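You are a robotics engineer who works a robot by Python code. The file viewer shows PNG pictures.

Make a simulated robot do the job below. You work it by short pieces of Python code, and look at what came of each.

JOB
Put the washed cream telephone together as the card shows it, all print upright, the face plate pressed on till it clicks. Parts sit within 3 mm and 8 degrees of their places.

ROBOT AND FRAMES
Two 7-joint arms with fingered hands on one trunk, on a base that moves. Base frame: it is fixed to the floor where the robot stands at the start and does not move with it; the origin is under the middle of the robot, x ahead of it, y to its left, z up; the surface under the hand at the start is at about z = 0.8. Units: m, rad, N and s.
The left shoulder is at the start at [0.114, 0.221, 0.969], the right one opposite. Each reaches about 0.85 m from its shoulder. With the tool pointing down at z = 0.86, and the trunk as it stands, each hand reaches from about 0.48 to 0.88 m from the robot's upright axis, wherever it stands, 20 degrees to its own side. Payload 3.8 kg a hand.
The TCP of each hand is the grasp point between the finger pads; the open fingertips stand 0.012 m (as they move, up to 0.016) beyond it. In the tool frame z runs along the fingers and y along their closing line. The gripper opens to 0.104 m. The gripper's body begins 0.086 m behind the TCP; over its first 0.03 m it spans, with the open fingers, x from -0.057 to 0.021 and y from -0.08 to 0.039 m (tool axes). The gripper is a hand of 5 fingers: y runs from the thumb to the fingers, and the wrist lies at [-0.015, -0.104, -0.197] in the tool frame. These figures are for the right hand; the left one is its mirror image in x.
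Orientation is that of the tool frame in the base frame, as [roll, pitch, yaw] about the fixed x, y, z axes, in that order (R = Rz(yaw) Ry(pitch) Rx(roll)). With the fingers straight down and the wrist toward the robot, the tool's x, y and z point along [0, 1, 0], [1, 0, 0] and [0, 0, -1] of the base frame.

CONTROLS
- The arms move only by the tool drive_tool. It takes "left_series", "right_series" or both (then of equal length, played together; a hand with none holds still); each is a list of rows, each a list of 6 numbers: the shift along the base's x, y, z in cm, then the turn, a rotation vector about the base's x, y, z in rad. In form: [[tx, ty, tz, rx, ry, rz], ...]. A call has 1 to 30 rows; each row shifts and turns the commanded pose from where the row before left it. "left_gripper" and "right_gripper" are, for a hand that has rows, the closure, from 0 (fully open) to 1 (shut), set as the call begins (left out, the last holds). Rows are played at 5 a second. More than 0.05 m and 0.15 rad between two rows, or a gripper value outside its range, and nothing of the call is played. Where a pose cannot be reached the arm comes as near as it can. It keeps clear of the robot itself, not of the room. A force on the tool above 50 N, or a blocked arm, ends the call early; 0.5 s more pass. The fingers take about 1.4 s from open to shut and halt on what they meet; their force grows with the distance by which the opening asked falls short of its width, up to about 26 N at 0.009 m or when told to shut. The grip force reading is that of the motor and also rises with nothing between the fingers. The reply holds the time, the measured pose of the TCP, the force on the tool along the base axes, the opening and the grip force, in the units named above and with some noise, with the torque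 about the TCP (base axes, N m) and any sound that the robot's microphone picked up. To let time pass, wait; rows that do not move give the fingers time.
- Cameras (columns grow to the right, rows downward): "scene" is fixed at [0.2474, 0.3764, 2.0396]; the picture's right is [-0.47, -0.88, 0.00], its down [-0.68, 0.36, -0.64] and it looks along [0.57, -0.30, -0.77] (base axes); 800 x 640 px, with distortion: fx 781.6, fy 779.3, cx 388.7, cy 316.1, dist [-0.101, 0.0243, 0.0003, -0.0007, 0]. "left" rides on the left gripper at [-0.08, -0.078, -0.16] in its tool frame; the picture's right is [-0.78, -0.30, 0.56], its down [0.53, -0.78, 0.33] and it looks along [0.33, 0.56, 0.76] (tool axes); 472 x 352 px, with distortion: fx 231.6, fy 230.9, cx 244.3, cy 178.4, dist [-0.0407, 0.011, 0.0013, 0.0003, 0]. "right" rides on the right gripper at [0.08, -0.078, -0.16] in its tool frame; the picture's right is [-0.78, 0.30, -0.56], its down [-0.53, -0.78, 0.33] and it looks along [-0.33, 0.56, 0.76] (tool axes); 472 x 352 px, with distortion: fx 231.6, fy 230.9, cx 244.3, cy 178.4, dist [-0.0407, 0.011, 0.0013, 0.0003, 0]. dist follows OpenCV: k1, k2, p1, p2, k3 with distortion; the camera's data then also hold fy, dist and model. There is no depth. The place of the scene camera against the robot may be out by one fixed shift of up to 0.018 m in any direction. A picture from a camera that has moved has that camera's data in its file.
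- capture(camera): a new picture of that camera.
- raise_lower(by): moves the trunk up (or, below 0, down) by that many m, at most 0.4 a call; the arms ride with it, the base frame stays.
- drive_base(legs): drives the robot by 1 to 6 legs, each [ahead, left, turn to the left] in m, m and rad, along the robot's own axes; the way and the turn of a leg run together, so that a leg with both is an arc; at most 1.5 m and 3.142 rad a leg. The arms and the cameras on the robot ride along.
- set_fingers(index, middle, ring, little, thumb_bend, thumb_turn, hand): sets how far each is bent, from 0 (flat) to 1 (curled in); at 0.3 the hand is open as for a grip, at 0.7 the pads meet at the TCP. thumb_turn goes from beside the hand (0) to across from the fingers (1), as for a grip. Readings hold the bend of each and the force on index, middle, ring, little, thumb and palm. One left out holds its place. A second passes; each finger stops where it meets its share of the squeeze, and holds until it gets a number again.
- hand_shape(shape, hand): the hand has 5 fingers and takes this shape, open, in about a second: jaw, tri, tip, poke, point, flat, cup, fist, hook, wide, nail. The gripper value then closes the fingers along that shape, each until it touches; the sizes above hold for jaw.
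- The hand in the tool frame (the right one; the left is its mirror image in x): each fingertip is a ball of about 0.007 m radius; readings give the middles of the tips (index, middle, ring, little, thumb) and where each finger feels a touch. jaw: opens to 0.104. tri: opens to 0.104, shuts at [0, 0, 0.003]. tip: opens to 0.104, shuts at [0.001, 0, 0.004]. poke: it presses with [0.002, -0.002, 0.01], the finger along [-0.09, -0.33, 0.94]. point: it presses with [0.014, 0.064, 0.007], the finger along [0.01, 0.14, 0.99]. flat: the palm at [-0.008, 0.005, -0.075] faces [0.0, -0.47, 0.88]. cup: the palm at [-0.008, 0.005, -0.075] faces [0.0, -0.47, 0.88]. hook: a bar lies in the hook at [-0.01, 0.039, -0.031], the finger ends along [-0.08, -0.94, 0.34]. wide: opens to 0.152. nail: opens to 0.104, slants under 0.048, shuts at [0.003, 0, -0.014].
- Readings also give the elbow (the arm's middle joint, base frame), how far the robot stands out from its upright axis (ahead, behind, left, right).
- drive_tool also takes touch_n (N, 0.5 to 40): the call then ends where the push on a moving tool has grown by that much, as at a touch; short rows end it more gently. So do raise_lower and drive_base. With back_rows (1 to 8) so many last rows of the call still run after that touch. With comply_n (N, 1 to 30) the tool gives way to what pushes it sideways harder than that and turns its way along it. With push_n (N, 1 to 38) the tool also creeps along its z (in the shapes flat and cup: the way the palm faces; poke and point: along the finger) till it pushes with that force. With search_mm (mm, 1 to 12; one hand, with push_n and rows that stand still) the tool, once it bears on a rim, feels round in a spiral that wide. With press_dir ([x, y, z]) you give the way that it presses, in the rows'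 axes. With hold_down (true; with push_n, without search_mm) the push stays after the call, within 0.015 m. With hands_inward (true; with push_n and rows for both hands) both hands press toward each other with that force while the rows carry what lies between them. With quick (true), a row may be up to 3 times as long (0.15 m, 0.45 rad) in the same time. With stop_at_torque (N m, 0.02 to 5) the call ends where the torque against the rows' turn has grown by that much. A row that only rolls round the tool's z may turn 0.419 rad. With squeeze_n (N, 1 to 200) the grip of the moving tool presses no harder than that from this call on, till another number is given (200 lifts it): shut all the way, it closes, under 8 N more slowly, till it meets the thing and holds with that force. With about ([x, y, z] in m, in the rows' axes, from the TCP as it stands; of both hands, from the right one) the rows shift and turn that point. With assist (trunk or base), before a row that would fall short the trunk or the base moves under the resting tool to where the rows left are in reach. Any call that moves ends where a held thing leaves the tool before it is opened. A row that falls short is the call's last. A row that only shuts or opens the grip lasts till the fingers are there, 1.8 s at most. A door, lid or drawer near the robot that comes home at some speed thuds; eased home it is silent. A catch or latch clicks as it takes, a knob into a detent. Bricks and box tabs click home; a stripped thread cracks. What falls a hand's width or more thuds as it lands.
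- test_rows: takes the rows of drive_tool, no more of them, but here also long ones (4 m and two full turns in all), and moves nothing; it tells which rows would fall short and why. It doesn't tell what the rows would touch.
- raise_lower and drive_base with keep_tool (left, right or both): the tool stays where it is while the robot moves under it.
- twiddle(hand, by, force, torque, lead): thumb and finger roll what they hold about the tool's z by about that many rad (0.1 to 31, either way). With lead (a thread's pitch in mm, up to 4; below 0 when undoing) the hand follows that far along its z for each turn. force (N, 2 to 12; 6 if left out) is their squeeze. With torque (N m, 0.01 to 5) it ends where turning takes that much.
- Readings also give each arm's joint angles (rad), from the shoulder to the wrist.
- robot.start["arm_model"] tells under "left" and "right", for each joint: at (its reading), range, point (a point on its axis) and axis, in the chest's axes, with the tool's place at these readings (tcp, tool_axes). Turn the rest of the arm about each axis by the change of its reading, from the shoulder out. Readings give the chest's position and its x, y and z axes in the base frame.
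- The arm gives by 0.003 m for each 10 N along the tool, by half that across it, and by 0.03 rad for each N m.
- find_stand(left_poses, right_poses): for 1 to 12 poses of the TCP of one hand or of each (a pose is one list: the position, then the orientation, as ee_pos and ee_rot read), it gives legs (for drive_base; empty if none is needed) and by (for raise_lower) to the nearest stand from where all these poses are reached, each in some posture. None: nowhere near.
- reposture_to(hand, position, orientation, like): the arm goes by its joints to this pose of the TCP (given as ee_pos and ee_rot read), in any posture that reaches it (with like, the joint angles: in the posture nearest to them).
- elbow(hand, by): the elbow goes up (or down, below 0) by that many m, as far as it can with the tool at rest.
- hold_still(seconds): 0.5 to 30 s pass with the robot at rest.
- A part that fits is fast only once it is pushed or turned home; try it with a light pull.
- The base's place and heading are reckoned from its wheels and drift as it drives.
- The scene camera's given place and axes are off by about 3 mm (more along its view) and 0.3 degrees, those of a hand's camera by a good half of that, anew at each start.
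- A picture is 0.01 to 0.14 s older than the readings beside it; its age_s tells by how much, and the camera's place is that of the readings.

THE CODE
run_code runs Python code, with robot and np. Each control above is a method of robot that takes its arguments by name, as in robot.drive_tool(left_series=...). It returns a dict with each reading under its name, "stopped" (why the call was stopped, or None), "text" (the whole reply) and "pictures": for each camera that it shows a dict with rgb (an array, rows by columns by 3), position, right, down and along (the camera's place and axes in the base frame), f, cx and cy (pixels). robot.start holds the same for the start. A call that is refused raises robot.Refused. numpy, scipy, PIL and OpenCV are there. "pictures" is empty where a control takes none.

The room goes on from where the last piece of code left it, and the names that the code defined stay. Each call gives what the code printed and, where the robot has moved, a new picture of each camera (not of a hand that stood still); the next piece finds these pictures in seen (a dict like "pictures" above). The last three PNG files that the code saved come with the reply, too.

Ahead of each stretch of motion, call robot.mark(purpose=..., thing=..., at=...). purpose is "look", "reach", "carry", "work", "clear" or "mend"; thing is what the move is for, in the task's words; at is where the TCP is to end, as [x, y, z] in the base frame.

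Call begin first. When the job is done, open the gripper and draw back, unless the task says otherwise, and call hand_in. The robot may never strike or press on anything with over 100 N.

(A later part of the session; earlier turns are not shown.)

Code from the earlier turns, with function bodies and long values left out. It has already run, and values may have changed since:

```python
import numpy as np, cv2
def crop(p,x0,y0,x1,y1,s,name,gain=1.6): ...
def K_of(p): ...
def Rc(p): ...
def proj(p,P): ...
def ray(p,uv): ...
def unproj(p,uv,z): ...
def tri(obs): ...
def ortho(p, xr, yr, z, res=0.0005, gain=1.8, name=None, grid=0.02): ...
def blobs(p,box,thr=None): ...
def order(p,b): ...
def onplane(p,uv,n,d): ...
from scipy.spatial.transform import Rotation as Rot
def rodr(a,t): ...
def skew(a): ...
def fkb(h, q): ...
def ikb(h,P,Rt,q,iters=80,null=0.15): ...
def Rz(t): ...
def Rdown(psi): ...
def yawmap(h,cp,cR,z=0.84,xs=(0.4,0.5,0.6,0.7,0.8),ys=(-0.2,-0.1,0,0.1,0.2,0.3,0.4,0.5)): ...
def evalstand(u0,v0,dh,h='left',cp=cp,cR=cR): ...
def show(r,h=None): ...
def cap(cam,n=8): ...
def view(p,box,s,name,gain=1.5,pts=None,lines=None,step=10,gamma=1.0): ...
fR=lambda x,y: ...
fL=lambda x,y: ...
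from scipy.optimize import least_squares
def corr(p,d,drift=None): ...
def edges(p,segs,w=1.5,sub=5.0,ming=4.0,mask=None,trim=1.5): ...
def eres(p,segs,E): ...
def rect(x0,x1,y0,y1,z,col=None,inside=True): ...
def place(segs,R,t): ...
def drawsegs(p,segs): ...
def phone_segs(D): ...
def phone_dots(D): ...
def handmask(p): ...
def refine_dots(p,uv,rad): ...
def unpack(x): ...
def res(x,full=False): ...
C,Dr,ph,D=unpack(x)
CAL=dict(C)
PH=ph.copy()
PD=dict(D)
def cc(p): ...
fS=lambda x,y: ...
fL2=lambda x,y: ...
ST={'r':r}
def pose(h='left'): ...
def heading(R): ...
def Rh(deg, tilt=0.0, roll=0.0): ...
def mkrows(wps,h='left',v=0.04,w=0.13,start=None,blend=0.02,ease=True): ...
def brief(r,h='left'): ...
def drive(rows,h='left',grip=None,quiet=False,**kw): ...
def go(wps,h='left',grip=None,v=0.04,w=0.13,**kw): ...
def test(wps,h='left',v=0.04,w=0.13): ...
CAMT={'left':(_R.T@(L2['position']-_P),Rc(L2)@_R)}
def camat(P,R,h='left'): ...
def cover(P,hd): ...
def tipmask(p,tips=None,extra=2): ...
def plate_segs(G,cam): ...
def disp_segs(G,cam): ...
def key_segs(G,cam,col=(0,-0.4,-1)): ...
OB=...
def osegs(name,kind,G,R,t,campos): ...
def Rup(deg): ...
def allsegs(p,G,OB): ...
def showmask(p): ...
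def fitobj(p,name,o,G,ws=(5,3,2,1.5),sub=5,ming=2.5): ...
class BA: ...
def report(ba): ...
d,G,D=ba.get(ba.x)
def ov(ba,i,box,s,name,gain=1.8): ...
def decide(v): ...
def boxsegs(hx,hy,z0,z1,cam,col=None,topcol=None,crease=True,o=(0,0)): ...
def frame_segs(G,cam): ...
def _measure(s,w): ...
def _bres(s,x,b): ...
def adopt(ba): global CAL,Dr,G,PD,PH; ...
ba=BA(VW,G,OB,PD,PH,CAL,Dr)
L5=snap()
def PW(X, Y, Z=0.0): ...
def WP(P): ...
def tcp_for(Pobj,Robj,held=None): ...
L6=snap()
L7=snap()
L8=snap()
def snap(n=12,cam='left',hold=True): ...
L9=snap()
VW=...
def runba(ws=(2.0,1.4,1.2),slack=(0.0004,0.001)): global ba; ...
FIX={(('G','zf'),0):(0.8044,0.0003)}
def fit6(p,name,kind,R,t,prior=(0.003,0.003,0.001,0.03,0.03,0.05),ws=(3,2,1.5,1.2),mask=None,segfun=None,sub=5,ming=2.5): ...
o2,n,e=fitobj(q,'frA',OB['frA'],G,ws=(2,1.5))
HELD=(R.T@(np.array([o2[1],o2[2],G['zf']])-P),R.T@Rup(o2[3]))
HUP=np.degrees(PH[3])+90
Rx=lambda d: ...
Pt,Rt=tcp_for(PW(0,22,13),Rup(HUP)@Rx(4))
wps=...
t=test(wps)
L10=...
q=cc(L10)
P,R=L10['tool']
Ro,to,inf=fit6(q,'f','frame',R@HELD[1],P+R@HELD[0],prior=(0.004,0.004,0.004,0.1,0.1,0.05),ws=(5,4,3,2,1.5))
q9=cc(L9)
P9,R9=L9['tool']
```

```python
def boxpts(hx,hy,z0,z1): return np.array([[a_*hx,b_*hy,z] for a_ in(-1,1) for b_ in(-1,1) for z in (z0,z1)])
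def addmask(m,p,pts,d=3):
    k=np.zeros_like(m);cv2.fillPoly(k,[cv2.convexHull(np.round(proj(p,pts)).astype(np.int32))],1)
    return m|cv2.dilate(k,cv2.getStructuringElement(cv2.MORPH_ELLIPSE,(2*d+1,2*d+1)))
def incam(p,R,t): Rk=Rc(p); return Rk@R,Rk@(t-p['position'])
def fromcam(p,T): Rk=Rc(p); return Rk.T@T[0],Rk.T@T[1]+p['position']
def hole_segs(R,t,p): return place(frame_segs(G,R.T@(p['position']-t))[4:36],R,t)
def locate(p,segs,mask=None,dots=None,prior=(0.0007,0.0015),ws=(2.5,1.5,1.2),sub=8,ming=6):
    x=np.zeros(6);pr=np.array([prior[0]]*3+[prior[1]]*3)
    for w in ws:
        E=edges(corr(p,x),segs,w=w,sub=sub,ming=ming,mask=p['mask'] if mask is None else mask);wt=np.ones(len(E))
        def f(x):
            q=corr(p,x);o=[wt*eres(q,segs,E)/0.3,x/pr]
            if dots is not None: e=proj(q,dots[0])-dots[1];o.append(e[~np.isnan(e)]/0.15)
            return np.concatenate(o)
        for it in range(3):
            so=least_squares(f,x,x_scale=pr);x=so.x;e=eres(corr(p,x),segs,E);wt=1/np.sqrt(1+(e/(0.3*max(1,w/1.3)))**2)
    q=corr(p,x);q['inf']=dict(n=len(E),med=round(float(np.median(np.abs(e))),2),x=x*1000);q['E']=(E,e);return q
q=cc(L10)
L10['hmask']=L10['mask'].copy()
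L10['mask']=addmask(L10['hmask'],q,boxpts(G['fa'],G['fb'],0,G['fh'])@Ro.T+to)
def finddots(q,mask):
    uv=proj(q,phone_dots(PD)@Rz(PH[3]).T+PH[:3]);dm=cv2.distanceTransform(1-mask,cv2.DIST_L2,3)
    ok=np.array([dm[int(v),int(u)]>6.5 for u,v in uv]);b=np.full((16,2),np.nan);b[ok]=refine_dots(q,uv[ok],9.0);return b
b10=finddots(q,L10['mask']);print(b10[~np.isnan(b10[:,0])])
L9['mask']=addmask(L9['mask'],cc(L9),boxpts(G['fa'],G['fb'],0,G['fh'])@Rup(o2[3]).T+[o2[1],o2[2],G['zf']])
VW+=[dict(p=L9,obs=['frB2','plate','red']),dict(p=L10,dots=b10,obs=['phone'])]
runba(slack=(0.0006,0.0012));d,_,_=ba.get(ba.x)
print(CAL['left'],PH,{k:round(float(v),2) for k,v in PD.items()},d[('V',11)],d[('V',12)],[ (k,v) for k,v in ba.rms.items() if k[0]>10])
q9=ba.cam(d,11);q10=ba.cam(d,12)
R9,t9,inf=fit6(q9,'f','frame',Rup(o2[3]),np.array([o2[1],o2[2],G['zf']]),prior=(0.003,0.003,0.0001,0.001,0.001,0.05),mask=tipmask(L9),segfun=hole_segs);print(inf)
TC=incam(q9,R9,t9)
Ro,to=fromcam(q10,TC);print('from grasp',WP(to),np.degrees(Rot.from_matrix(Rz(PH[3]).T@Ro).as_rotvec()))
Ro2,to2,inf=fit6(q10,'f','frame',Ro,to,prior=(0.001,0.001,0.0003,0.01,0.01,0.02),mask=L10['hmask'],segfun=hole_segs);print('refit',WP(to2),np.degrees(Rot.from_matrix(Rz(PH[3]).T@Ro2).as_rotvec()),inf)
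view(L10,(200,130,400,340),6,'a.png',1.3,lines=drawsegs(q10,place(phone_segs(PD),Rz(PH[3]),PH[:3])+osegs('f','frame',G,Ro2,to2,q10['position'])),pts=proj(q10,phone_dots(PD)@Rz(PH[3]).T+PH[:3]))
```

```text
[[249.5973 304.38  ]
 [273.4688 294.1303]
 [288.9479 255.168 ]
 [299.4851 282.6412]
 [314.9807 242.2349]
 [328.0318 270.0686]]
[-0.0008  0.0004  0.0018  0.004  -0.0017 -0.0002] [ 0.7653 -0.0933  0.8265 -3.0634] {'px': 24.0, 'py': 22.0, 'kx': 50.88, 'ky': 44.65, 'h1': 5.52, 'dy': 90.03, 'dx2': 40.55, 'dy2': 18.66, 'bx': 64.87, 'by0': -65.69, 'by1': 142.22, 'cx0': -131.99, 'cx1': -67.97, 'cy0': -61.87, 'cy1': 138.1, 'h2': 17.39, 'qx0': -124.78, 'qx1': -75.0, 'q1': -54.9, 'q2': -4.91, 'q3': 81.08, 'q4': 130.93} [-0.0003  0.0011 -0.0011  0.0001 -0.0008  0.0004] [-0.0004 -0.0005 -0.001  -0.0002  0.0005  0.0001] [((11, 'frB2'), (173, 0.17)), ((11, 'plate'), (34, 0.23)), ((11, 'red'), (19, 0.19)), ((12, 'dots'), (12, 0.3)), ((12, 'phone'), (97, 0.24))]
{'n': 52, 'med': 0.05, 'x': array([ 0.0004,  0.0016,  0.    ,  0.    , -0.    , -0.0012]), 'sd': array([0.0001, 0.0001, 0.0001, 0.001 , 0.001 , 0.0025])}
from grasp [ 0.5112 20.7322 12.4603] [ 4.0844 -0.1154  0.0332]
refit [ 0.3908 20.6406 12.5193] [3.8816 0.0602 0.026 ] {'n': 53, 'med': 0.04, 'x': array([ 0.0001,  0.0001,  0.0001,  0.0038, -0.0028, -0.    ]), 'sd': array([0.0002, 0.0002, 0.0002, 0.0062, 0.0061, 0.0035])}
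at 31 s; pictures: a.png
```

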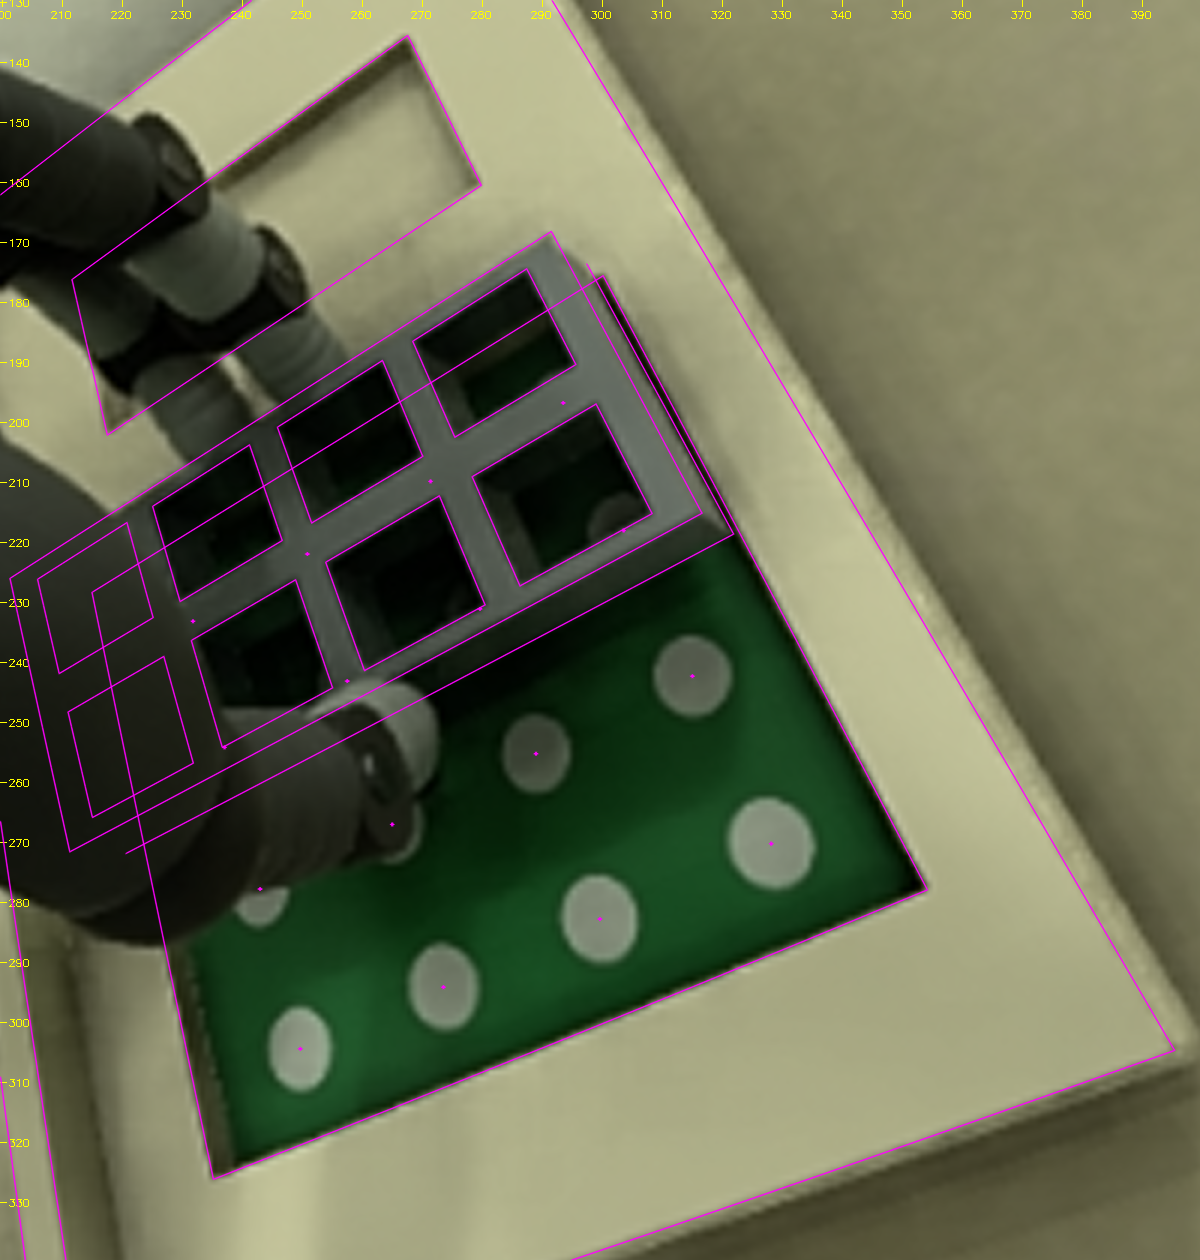

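```python
def dph(dX,dY,dZ,rv=(0,0,0)):  # row from a phone-frame shift in mm, turn in deg
    return [float(v) for v in np.r_[Rz(PH[3])@np.array([dX,dY,dZ])/10,Rz(PH[3])@np.radians(rv)]]
def phoneview(p,heldpts=None,extra=None,prior=(0.0007,0.0015)):
    """camera placed by the phone's edges; heldpts in camera frame are masked"""
    q=cc(p);m=p['mask'].copy()
    if heldpts is not None: m=addmask(m,q,heldpts@Rc(q)+q['position'])
    if extra is not None: m=m|extra(q,np.zeros_like(m))
    b=finddots(q,m) if USE_DOTS else None
    return locate(q,place(phone_segs(PD),Rz(PH[3]),PH[:3]),mask=m,dots=None if b is None else (phone_dots(PD)@Rz(PH[3]).T+PH[:3],b),prior=prior)
USE_DOTS=True
TC=incam(q10,Ro2,to2)
def frame_state(p,TC,name='a.png',refit=True,extra=None):
    q=phoneview(p,boxpts(G['fa'],G['fb'],0,G['fh'])@TC[0].T+TC[1],extra);Ro,to=fromcam(q,TC)
    print('cam',q['inf']);print(' as held',WP(to),np.degrees(Rot.from_matrix(Rz(PH[3]).T@Ro).as_rotvec()))
    Ro,to,inf=fit6(q,'f','frame',Ro,to,prior=(0.001,0.001,0.0006,0.03,0.02,0.02),segfun=hole_segs,ws=(2.5,1.5,1.2));print(' refit',WP(to),np.degrees(Rot.from_matrix(Rz(PH[3]).T@Ro).as_rotvec()),inf['n'],inf['med'])
    view(p,(200,130,400,340),6,name,1.5,lines=drawsegs(q,place(phone_segs(PD)[:4],Rz(PH[3]),PH[:3])+osegs('f','frame',G,Ro,to,q['position'])))
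    return q,Ro,to
r=drive([dph(-0.45,1.3,-2),dph(0,0,-1.5)]+[dph(0,0,-0.9)]*9,touch_n=2.0)
L11=snap();brief(ST['r']);q,Ro,to=frame_state(L11,TC)
```

```text
t 33.5 stop stopped in row 11 (left hand): the force on the tool changed by as much as was asked; the commanded pose now lies on the row's line, as far along as the tool got P [ 0.7663 -0.1156  0.8443] hd -85.2 zaxis [ 0.007 -0.065] F [-0.6, 0.1, 0.4] w 0.0387 ff [3.9, 3.5, 0.1, 0.0, 7.3, 0.0] elb [1.0786, 0.0922, 0.954] q [1.862, 0.148, -1.293, 1.468, 0.745, -1.691, 1.319] {'left_touch': [[-0.0079, 0.0201, 0.004], [0.0096, 0.0211, 0.0035], None, None, [0.001, -0.0227, 0.0031]], "left joints allow a turn about the tool's z of": [2.269, -1.222], 'stopped in row 11 (left hand)': "the force on the tool changed by as much as was asked; the commanded pose now lies on the row's line, as far along as the tool got"}
t 34.0 stop None P [ 0.7661 -0.1159  0.8429] hd -85.2 zaxis [ 0.005 -0.065] F [-0.5, 0.2, -0.5] w 0.0387 ff [4.0, 3.4, 0.0, 0.0, 7.4, 0.0] elb [1.0784, 0.0951, 0.9531] q [1.861, 0.15, -1.293, 1.471, 0.744, -1.693, 1.323] {'left_mean force': [0.2, -0.3, 0.32], 'left_touch': [[-0.0078, 0.0209, 0.0043], [0.009, 0.0206, 0.0041], None, None, [0.0009, -0.0228, 0.003]], 'right_mean force': [-0.06, -0.09, 0.02]}
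cam {'n': 104, 'med': 0.09, 'x': array([-0.2809,  1.2709, -0.8005, -1.3859, -1.3188, -0.3533])}
 as held [-0.1073 21.3938  3.4027] [3.8549 0.0445 0.0656]
 refit [-0.4357 21.3154  3.4097] [ 3.6483  0.4189 -0.4827] 53 0.05
at 34 s; pictures: scene, left, a.png
```

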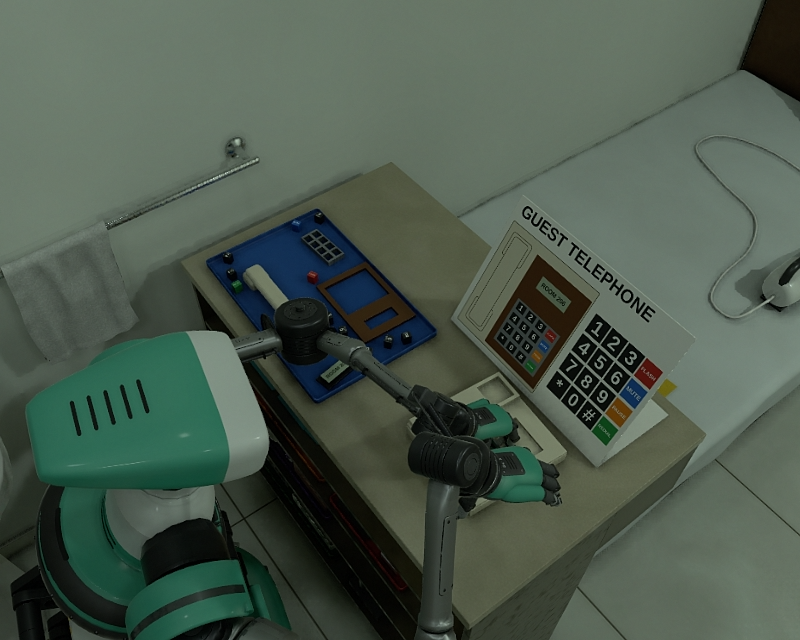

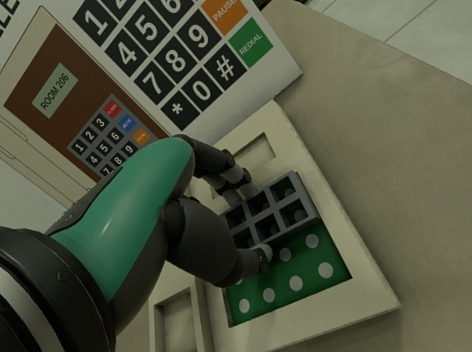

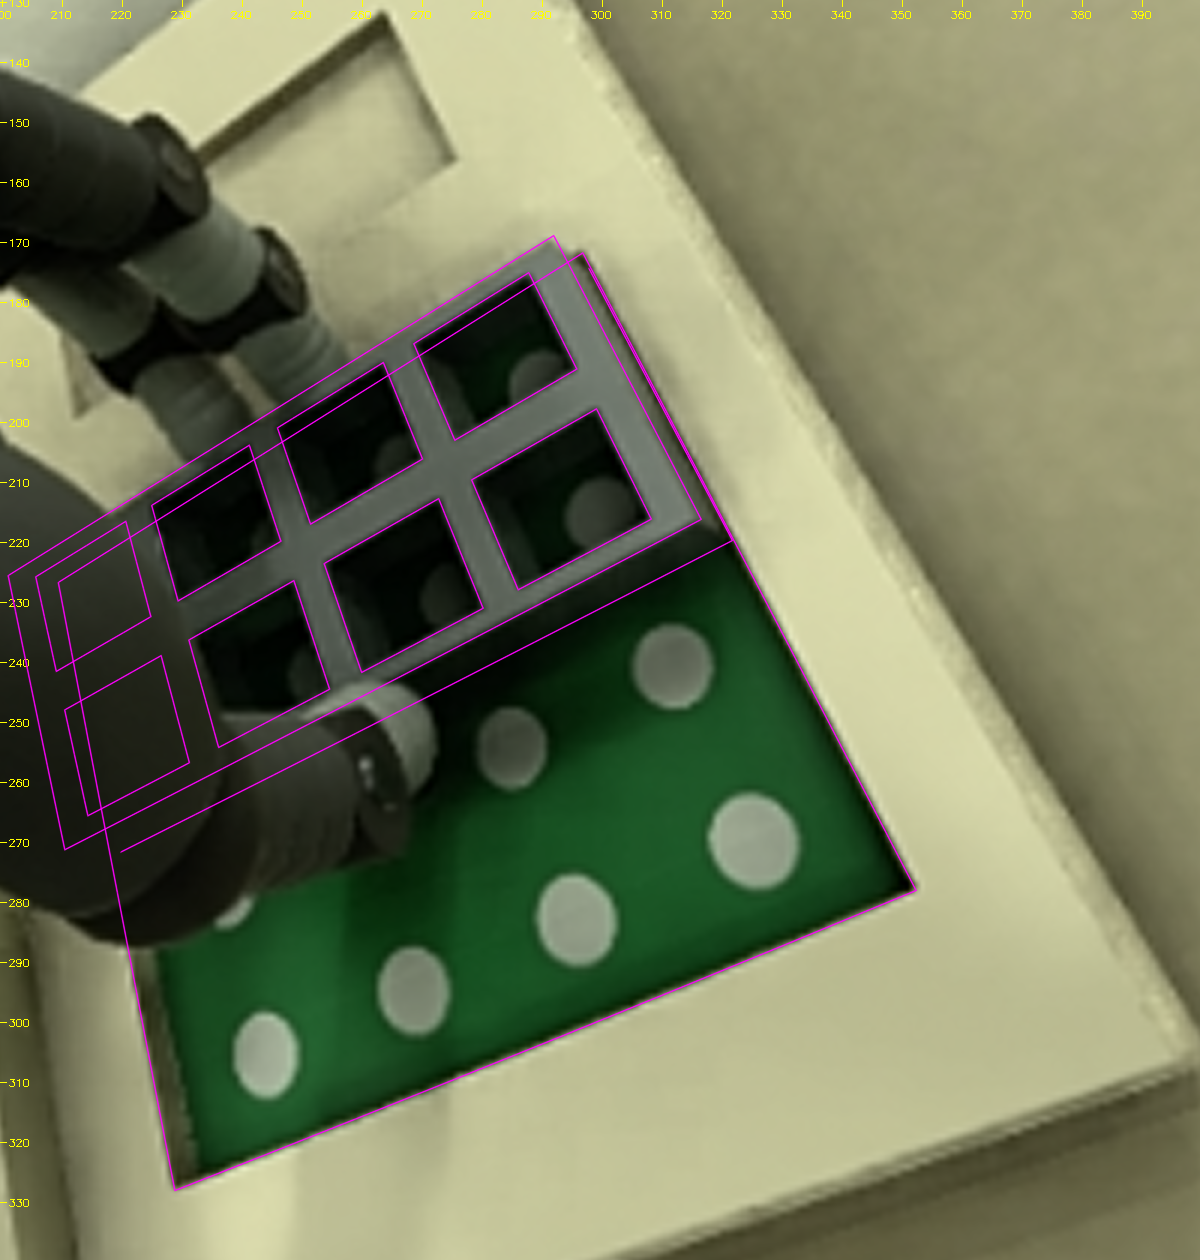

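```python
r=drive([dph(0.1,1.0,-0.2)])
robot.mark(purpose='clear',thing='first key frame',at=[float(v) for v in pose()[0]+[0,0,0.03]])
r=drive([dph(0,0,0.3)],grip=0.53)
L12=snap();brief(ST['r'])
q=phoneview(L12,boxpts(G['fa']+.002,G['fb']+.002,0,G['fh'])@TC[0].T+TC[1])
Ro,to,inf=fit6(q,'f','frame',Rup(HUP),PW(0,22.3,0),prior=(0.001,0.001,0.002,0.05,0.03,0.02),segfun=hole_segs,ws=(3,2,1.5,1.2));print(q['inf'],WP(to),np.degrees(Rot.from_matrix(Rz(PH[3]).T@Ro).as_rotvec()),inf)
view(L12,(200,130,400,340),6,'a.png',1.5,lines=drawsegs(q,place(phone_segs(PD)[:4],Rz(PH[3]),PH[:3])+osegs('f','frame',G,Ro,to,q['position'])))
```

```text
t 34.4 stop None P [ 0.7661 -0.1163  0.8432] hd -85.2 zaxis [ 0.007 -0.065] F [0.1, 0.7, -0.3] w 0.0387 ff [4.0, 3.4, 0.0, 0.0, 7.3, 0.1] elb [1.0784, 0.0951, 0.9531] q [1.862, 0.148, -1.293, 1.47, 0.745, -1.693, 1.321] {'left_touch': [[-0.0081, 0.0209, 0.0037], [0.0081, 0.0215, 0.0036], None, None, [0.0009, -0.0234, 0.0031]], "left joints allow a turn about the tool's z of": [2.269, -1.222]}
t 35.9 stop None P [ 0.7665 -0.1157  0.8435] hd -85.2 zaxis [ 0.007 -0.065] F [-0.3, -0.7, -0.3] w 0.0489 ff [0.0, 0.0, 0.0, 0.0, 0.0, 0.0] elb [1.0775, 0.0955, 0.9539] q [1.862, 0.147, -1.292, 1.466, 0.745, -1.693, 1.319] {"left joints allow a turn about the tool's z of": [2.269, -1.222]}
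t 36.4 stop None P [ 0.7666 -0.1157  0.8435] hd -85.2 zaxis [ 0.007 -0.065] F [0.6, -0.1, -0.6] w 0.0489 ff [0.1, 0.1, 0.1, 0.1, 0.1, 0.0] elb [1.0775, 0.0955, 0.9539] q [1.862, 0.148, -1.292, 1.466, 0.745, -1.693, 1.319] {'left_mean force': [-0.23, -0.21, -0.08], 'right_mean force': [-0.06, -0.05, -0.02]}
{'n': 105, 'med': 0.1, 'x': array([-0.6056, -0.0352,  0.1246, -2.0751, -1.7413,  1.3768])} [-0.5314 21.7223 -0.2268] [ 0.1742  0.005  -0.3592] {'n': 59, 'med': 0.05, 'x': array([ 0.0005,  0.0006, -0.0002, -0.003 , -0.0003, -0.0067]), 'sd': array([0.0003, 0.0003, 0.0004, 0.0067, 0.0073, 0.0037])}
at 36 s; pictures: scene, left, a.png
```

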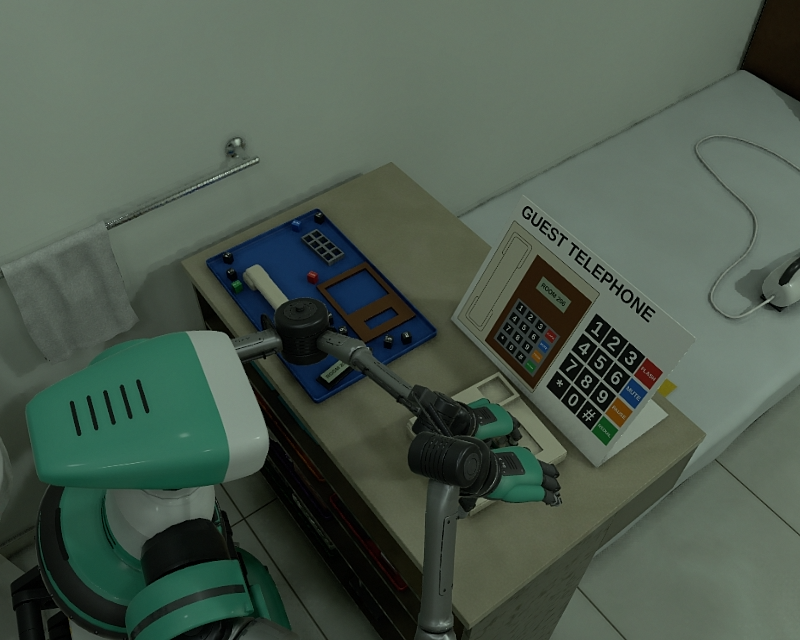

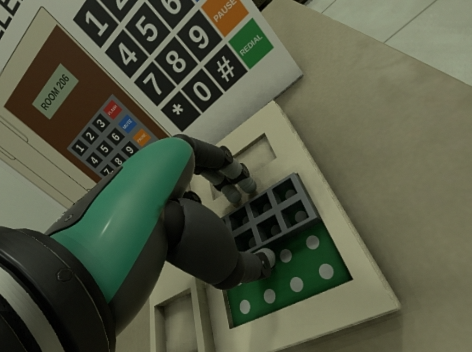

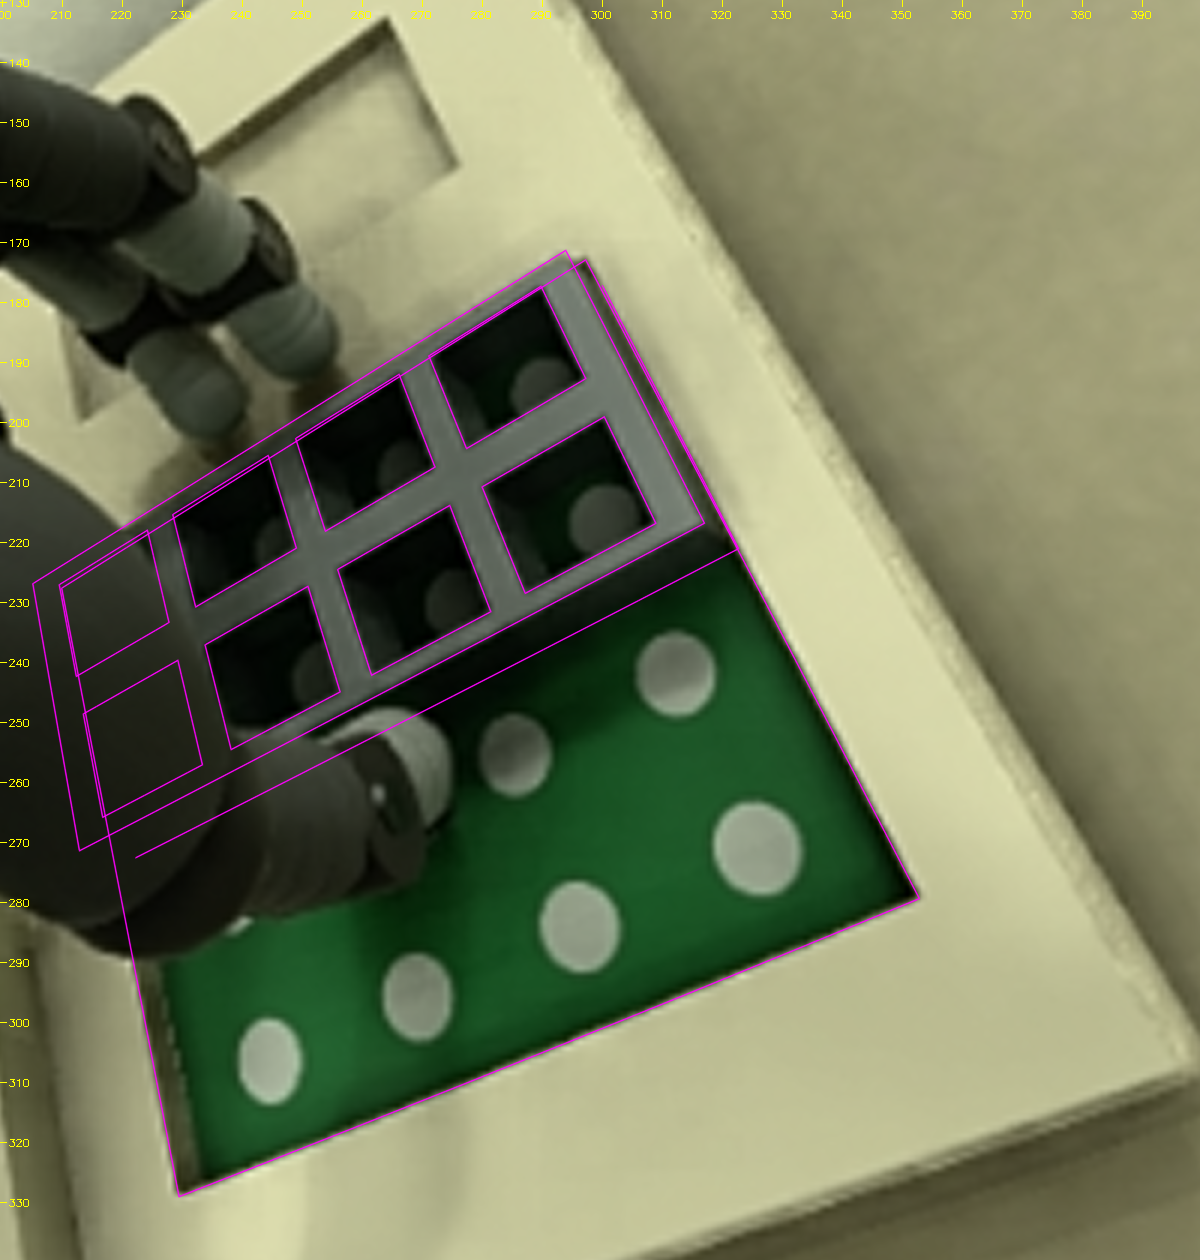

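```python
# mean camera-in-tool transform over the readings so far
_ps=[L5,L6,L7,L8,L9,L10,L11,L12]
CAMT['left']=(np.mean([p['tool'][1].T@(p['position']-p['tool'][0]) for p in _ps],0),Rot.from_matrix([Rc(p)@p['tool'][1] for p in _ps]).mean().as_matrix());print(CAMT['left'][0])
def toolof(q):
    """tool pose from a corrected/located camera"""
    c=corr(camat(np.zeros(3),np.eye(3)),CAL['left']);R=Rc(q).T@Rc(c);return q['position']-R@c['position'],R
P,R=toolof(q);print(P,L12['tool'][0]);tips=np.array([WP(P+R@np.array(t_)) for t_ in L12['tips']]);print(tips)
Ph,Rh_=toolof(phoneview(L11,boxpts(G['fa'],G['fb'],0,G['fh'])@TC[0].T+TC[1]));print('at hold',np.array([WP(Ph+Rh_@np.array(t_)) for t_ in L11['tips']])[[0,1,4]])
gap=1.05-(tips[4][1]+7.0);print(gap)
robot.mark(purpose='work',thing='first key frame',at=[float(v) for v in pose()[0]+Rz(PH[3])@[0,gap/1000,0]])
r=drive([dph(0,gap*0.5,0.3),dph(0,gap*0.3,0),dph(0,gap*0.2+0.3,0)],touch_n=2.0)
L13=snap();brief(ST['r'])
q=phoneview(L13,boxpts(G['fa']+.002,G['fb']+.004,0,G['fh'])@TC[0].T+TC[1])
Ro,to,inf=fit6(q,'f','frame',Rup(HUP),PW(0,22.3,0),prior=(0.001,0.001,0.0003,0.003,0.003,0.02),segfun=hole_segs,ws=(3,2,1.5,1.2));print(q['inf'],WP(to),np.degrees(Rot.from_matrix(Rz(PH[3]).T@Ro).as_rotvec()),inf)
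```

```text
[-0.08   -0.0783 -0.1604]
[ 0.7662 -0.1156  0.844 ] [ 0.7666 -0.1157  0.8435]
[[  8.9223  54.808   15.7737]
 [ -8.4755  54.3849  16.0509]
 [-24.7284  11.6984  72.6892]
 [-35.1189   9.9211  78.9891]
 [  1.0123 -10.2604  12.4208]]
at hold [[ 8.5125 47.104  14.5554]
 [-8.7931 48.0356 14.0072]
 [-0.8593 -6.3725 11.5521]]
4.310415747222232
t 37.4 stop None P [ 0.7672 -0.1203  0.8449] hd -85.2 zaxis [ 0.007 -0.065] F [-0.6, 0.7, -0.1] w 0.0496 ff [0.0, 0.0, 0.0, 0.1, 0.6, 0.1] elb [1.0749, 0.0936, 0.9538] q [1.866, 0.143, -1.29, 1.445, 0.744, -1.682, 1.306] {'left_touch': [None, None, None, None, [-0.0001, -0.0255, 0.0041]], "left joints allow a turn about the tool's z of": [2.269, -1.047]}
t 37.9 stop None P [ 0.7673 -0.1202  0.8449] hd -85.2 zaxis [ 0.007 -0.065] F [-0.4, -0.1, -0.3] w 0.0492 ff [0.0, 0.1, 0.0, 0.1, 0.6, 0.1] elb [1.0749, 0.0936, 0.9538] q [1.866, 0.143, -1.29, 1.447, 0.744, -1.682, 1.306] {'left_mean force': [0.09, 0.96, 0.04], 'left_touch': [None, None, None, None, [0.0002, -0.0261, 0.0042]], 'right_mean force': [-0.08, 0.39, 0.14]}
{'n': 104, 'med': 0.11, 'x': array([-1.0635, -0.0943, -0.0447, -2.0519, -1.9162,  1.7592])} [-0.3933 23.3843 -0.0071] [-0.0874 -0.0263  0.0434] {'n': 58, 'med': 0.05, 'x': array([ 0.0005, -0.0011, -0.    ,  0.0015,  0.0006,  0.0004]), 'sd': array([0.0001, 0.0001, 0.0002, 0.0027, 0.0028, 0.0026])}
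at 38 s; pictures: scene, left
```

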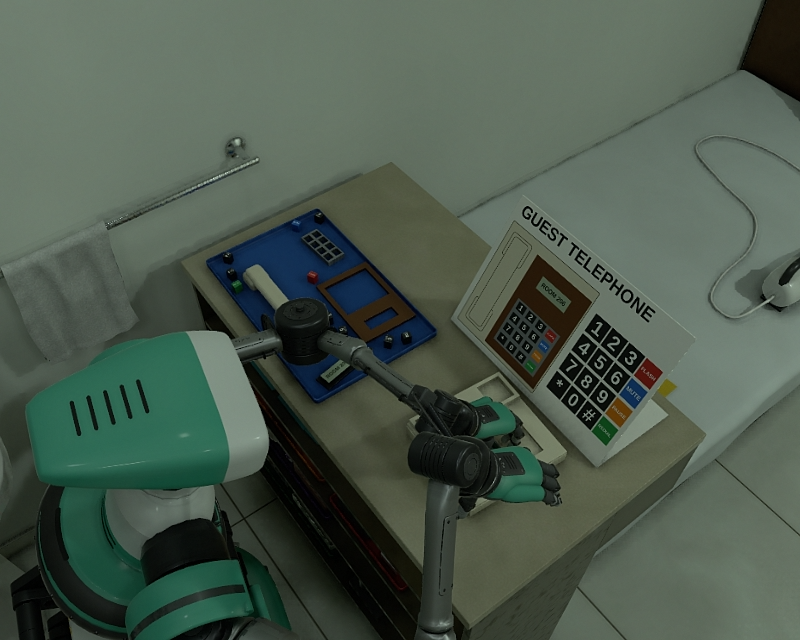

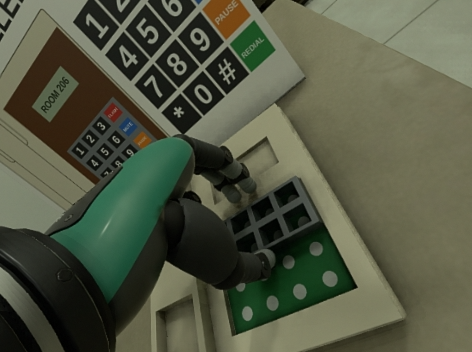

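```python
FR1=WP(to)
def arc(P0,P1,R1,zc,up=0.018,down=0.018,side=None):
    """waypoints: straight up, a rounded bow at height zc, straight down"""
    P0=np.array(P0,float);P1=np.array(P1,float);R0_=pose()[1]
    d=P1-P0;d[2]=0;L=np.linalg.norm(d);u=d/L;k=min(0.06,L/3)
    rv=Rot.from_matrix(R1@R0_.T).as_rotvec();Rm=lambda f:Rot.from_rotvec(rv*f).as_matrix()@R0_
    a0=P0+[0,0,up]+(0 if side is None else np.array(side));a1=P1+[0,0,down]
    z=lambda P,zz:np.r_[P[:2],zz]
    return [(a0,R0_),(z(P0+u*k*0.3,a0[2]+0.7*(zc-a0[2])),Rm(0.03)),(z(P0+u*k,zc),Rm(0.12)),(z(P1-u*k,zc),Rm(0.92)),(z(P1-u*k*0.25,a1[2]+0.6*(zc-a1[2])),R1),(a1,R1),(P1,R1)]
def mkrows(wps,h='left',v=0.04,w=0.13,start=None,v0=0.012,v1=0.008,acc=0.016):
    """rows along the waypoints with speed rising from v0 and falling to v1 (m per row)"""
    P0,R0_=pose(h) if start is None else start
    Ps=[P0];Rs=[R0_]
    for P,R in wps: Ps.append(np.array(P,float));Rs.append(Rs[-1] if R is None else R)
    rvs=[Rot.from_matrix(Rs[i+1]@Rs[i].T).as_rotvec() for i in range(len(Ps)-1)]
    sl=[max(np.linalg.norm(Ps[i+1]-Ps[i]),np.linalg.norm(rvs[i])*v/w,1e-6) for i in range(len(Ps)-1)]
    cum=np.r_[0,np.cumsum(sl)];T=cum[-1]
    def at(s):
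        i=min(np.searchsorted(cum,s,side='right')-1,len(sl)-1);f=(s-cum[i])/sl[i]
        return Ps[i]+f*(Ps[i+1]-Ps[i]),Rot.from_rotvec(f*rvs[i]).as_matrix()@Rs[i]
    for n in range(1,200):
        k=np.arange(n);sp=np.minimum(v,np.minimum(v0+acc*0.7*k,v1+acc*0.55*(n-1-k)))
        if sp.sum()>=T: break
    Q=[at(s) for s in np.r_[0,np.cumsum(sp)]/sp.sum()*T]
    return [[float(u) for u in np.r_[(b[0]-a_[0])*100,Rot.from_matrix(b[1]@a_[1].T).as_rotvec()]] for a_,b in zip(Q[:-1],Q[1:])]
def go(wps,h='left',grip=None,v=0.046,w=0.14,start=None,check=True,**kw):
    rows=mkrows(wps,h,v,w,start=start)
    if check:
        t=robot.test_rows(**{h+'_series':rows[:30]})
        if 'every row is in reach' not in t['text']: raise RuntimeError(t['text'])
    r=drive(rows[:30],h,grip,**kw)
    if len(rows)>30 and not r['stopped']: r=drive(rows[30:],h,None)
    return r
o=OB['frB2'];P,R=toolof(q)
robot.mark(purpose='reach',thing='second key frame',at=[o[1],o[2],0.818])
r=go(arc(P,(o[1],o[2],0.8195),Rh(o[3]),0.885,up=0.02,down=0.028,side=Rz(PH[3])@[0,-0.003,0]),grip=0.48,start=(P,R))
L14=snap();brief(ST['r'])
def trayview(p,names,mask=None,prior=(0.0007,0.0015)):
    q=cc(p);return locate(q,allsegs(q,G,{k:OB[k] for k in names}),mask=mask,prior=prior,sub=6,ming=2.5)
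q=trayview(L14,['frB2','plate','red']);print(q['inf'],toolof(q)[0],L14['tool'][0],toolof(cc(L14))[0])
view(L14,(170,100,472,352),4,'a.png',1.8,lines=drawsegs(q,allsegs(q,G,{k:OB[k] for k in ['frB2','plate','red']})))
```

```text
t 42.2 stop None P [ 1.3889 -0.0739  0.8182] hd -77.1 zaxis [0.009 0.004] F [0.5, -0.9, 1.0] w 0.0529 ff [0.0, 0.1, 0.1, 0.0, 0.0, 0.0] elb [1.3788, 0.3616, 0.9824] q [1.485, 1.672, -1.009, 1.663, 1.401, -1.054, 0.361] {"left joints allow a turn about the tool's z of": [1.571, -2.618]}
t 42.7 stop None P [ 1.3888 -0.0737  0.8177] hd -77.0 zaxis [0.009 0.005] F [-0.9, 0.0, 0.1] w 0.0529 ff [0.0, 0.0, 0.0, 0.0, 0.1, 0.0] elb [1.3788, 0.3616, 0.9824] q [1.484, 1.672, -1.009, 1.663, 1.401, -1.054, 0.363] {'left_mean force': [-0.1, 0.09, 0.28], 'right_mean force': [-0.3, 0.04, -0.03]}
{'n': 226, 'med': 0.09, 'x': array([-0.0694,  1.2338,  0.3874,  2.4648,  1.9915, -0.1113])} [ 1.3897 -0.0744  0.818 ] [ 1.3888 -0.0737  0.8177] [ 1.3886 -0.0758  0.8185]
at 43 s; pictures: scene, left, a.png
```

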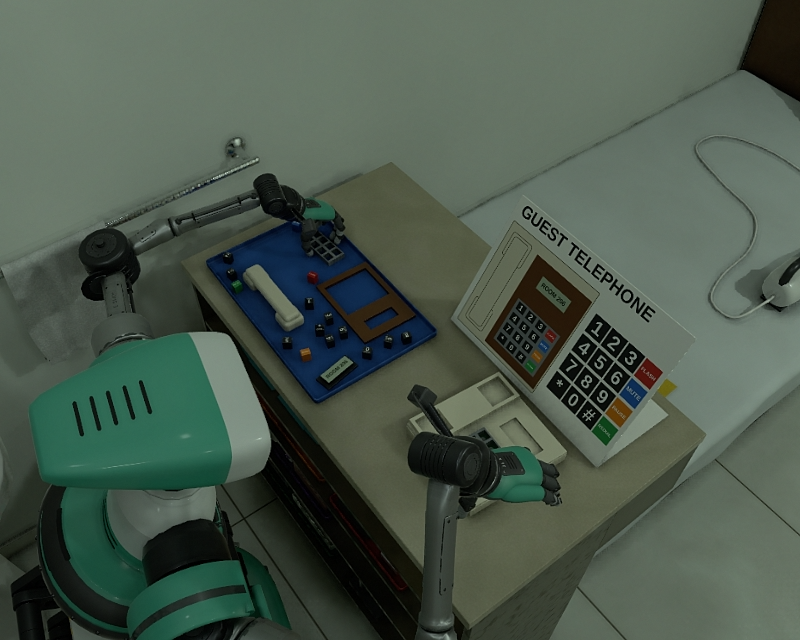

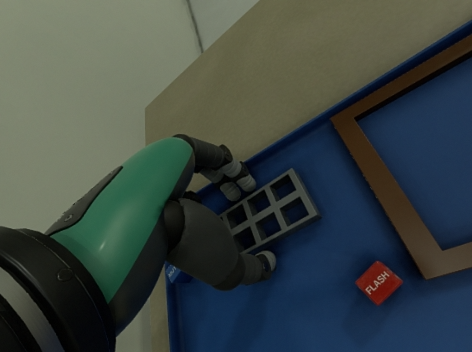

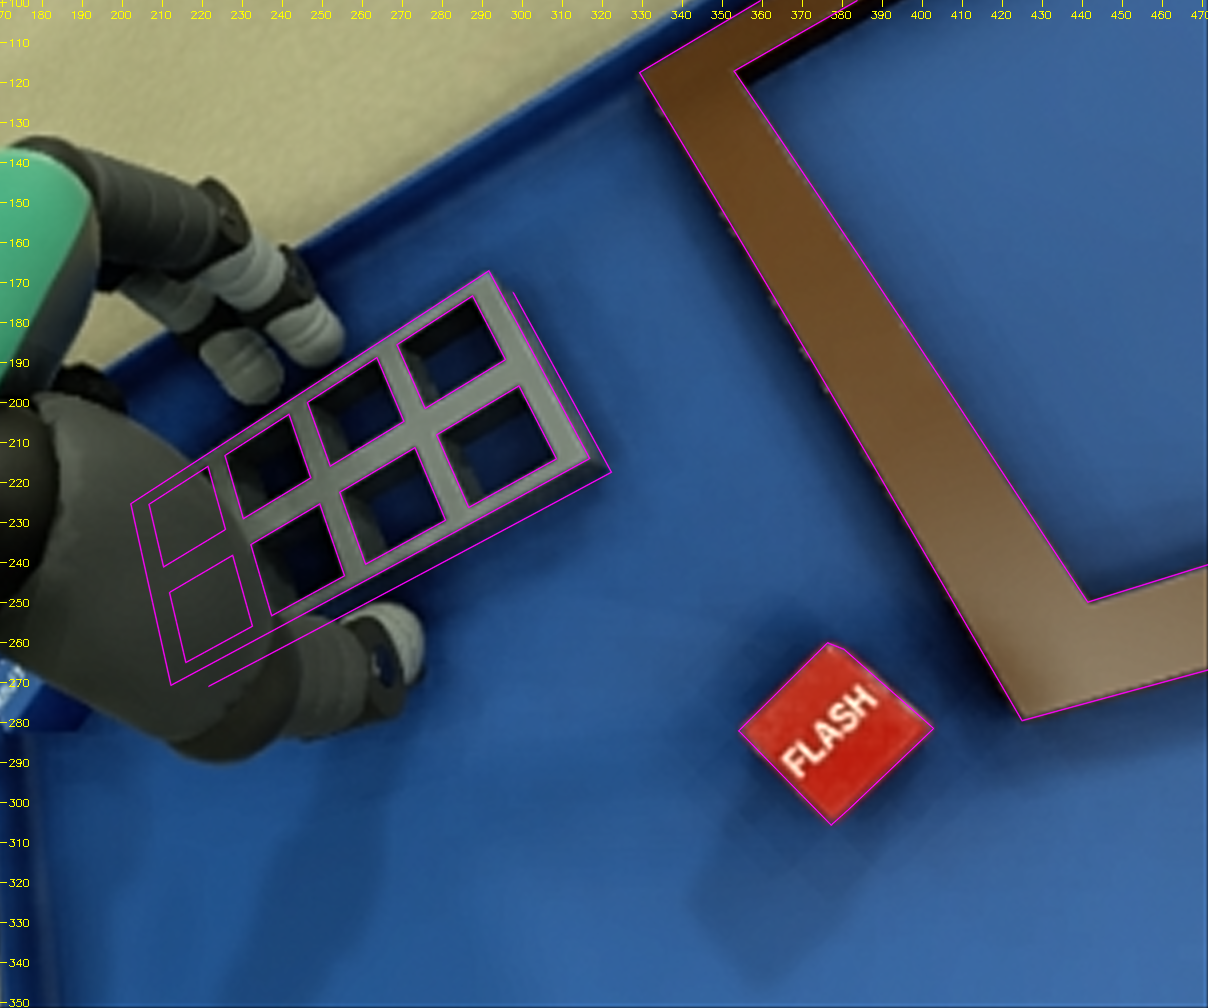

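```python
print('first grasp tool z by camera',toolof(q9)[0])
r=drive([[0]*6],grip=1.0,squeeze_n=8)
L15=snap();brief(ST['r']);print(L15['tips'])
o=OB['frB2'];q=cc(L15)
m=addmask(L15['mask'],q,boxpts(G['fa']+.002,G['fb']+.002,0,G['fh'])@Rup(o[3]).T+[o[1],o[2],G['zf']])
q15=trayview(L15,['plate','red'],mask=m);print(q15['inf'],toolof(q15)[0])
Ro,to,inf=fit6(q15,'f','frame',Rup(o[3]),np.array([o[1],o[2],G['zf']]),prior=(0.003,0.003,0.0003,0.01,0.005,0.05),segfun=hole_segs);print(inf)
TC=incam(q15,Ro,to);P,R=toolof(q15);HELD=(R.T@(to-P),R.T@Ro);print(HELD)
zt=[t_[2] for t_ in ST['r']['left_touch'] if t_ is not None];print(zt)
if len(zt)==3 and np.mean(zt)<0.0047:
    Pt,Rt=tcp_for(PW(-0.3,-21.3,15),Rup(HUP)@Rx(6.5))
    robot.mark(purpose='carry',thing='second key frame',at=[float(v) for v in Pt-[0,0,0.008]])
    r=go(arc(P,Pt,Rt,0.885,up=0.02,down=0.012),v=0.04,start=(P,R))
    L16=snap();brief(ST['r'])
    fr1mask=lambda q,m:addmask(m,q,boxpts(G['fa'],G['fb'],0,G['fh'])@Rz(PH[3]).T+PW(*FR1),2)
    q,Ro,to=frame_state(L16,TC,extra=fr1mask)
```

```text
first grasp tool z by camera [1.4179 0.0102 0.8178]
t 43.8 stop None P [ 1.3897 -0.0752  0.8174] hd -77.1 zaxis [0.009 0.005] F [-0.5, 0.1, 0.6] w 0.0391 ff [2.8, 2.7, 0.1, 0.0, 5.6, 0.1] elb [1.3788, 0.3616, 0.9824] q [1.484, 1.672, -1.009, 1.663, 1.401, -1.054, 0.363] {'left_mean force': [0.03, 0.02, 0.19], 'left_touch': [[-0.0085, 0.0211, 0.0046], [0.0095, 0.0208, 0.0034], None, None, [-0.0003, -0.0228, 0.0026]], 'right_mean force': [-0.25, 0.11, -0.11], "left joints allow a turn about the tool's z of": [1.571, -2.618]}
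t 44.4 stop None P [ 1.3897 -0.0752  0.8174] hd -77.1 zaxis [0.009 0.005] F [-0.1, -0.5, 0.9] w 0.0388 ff [4.0, 4.0, 0.1, 0.0, 7.9, 0.1] elb [1.3788, 0.3616, 0.9824] q [1.484, 1.672, -1.009, 1.663, 1.401, -1.054, 0.363] {'left_mean force': [0.19, 0.26, 0.39], 'left_touch': [[-0.0087, 0.0214, 0.0037], [0.0092, 0.0211, 0.0035], None, None, [0.0004, -0.0229, 0.0029]], 'right_mean force': [-0.02, -0.26, -0.01]}
[[-0.0091, 0.026, 0.0042], [0.0103, 0.0257, 0.0042], [0.0252, -0.0066, -0.0619], [0.036, -0.0075, -0.0672], [0.0005, -0.0286, 0.0028]]
{'n': 140, 'med': 0.08, 'x': array([-0.2117,  1.4057,  0.5107,  1.4928,  0.7879,  0.0232])} [ 1.3896 -0.0746  0.8178]
{'n': 53, 'med': 0.03, 'x': array([-0.0004,  0.0001, -0.    , -0.0003, -0.0003,  0.0059]), 'sd': array([0.0002, 0.0002, 0.0002, 0.0062, 0.0042, 0.003 ])}
(array([-0.0002, -0.0011,  0.0134]), array([[-1.    ,  0.0018,  0.009 ],
       [ 0.0018,  1.    , -0.0017],
       [-0.009 , -0.0017, -1.    ]]))
[0.0037, 0.0035, 0.0029]
t 49.0 stop None P [ 0.7639 -0.0708  0.8548] hd -85.7 zaxis [ 0.012 -0.114] F [0.3, 0.2, -0.6] w 0.0381 ff [3.8, 3.9, 0.0, 0.1, 7.8, 0.0] elb [1.0885, 0.0929, 0.971] q [1.915, 0.185, -1.347, 1.662, 0.782, -1.77, 1.456] {'left_touch': [[-0.0092, 0.021, 0.0038], [0.0086, 0.0213, 0.0045], None, None, [-0.0004, -0.0227, 0.0036]], "left joints allow a turn about the tool's z of": [2.793, -1.396]}
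t 49.6 stop None P [ 0.7639 -0.071   0.8546] hd -85.7 zaxis [ 0.012 -0.114] F [1.3, -0.8, 0.4] w 0.0381 ff [4.1, 3.6, 0.0, 0.2, 7.6, 0.0] elb [1.0893, 0.091, 0.9651] q [1.915, 0.187, -1.347, 1.662, 0.782, -1.77, 1.456] {'left_mean force': [0.14, -0.15, -0.19], 'left_touch': [[-0.0088, 0.0204, 0.004], [0.0089, 0.0214, 0.0035], None, None, [-0.0006, -0.0226, 0.0026]], 'right_mean force': [-0.23, 0.24, -0.18]}
Traceback (most recent call last):
  File "code37", line 17, in <module>
    q,Ro,to=frame_state(L16,TC,extra=fr1mask)
            ~~~~~~~~~~~^^^^^^^^^^^^^^^^^^^^^^
  File "code33", line 14, in frame_state
    q=phoneview(p,boxpts(G['fa'],G['fb'],0,G['fh'])@TC[0].T+TC[1],extra);Ro,to=fromcam(q,TC)
  File "code33", line 9, in phoneview
    b=finddots(q,m) if USE_DOTS else None
      ~~~~~~~~^^^^^
  File "code32", line 25, in finddots
    ok=np.array([dm[int(v),int(u)]>6.5 for u,v in uv]);b=np.full((16,2),np.nan);b[ok]=refine_dots(q,uv[ok],9.0);return b
                                                                                ~^^^^
ValueError: shape mismatch: value array of shape (0,) could not be broadcast to indexing result of shape (0,2)
at 50 s; pictures: scene, left
```

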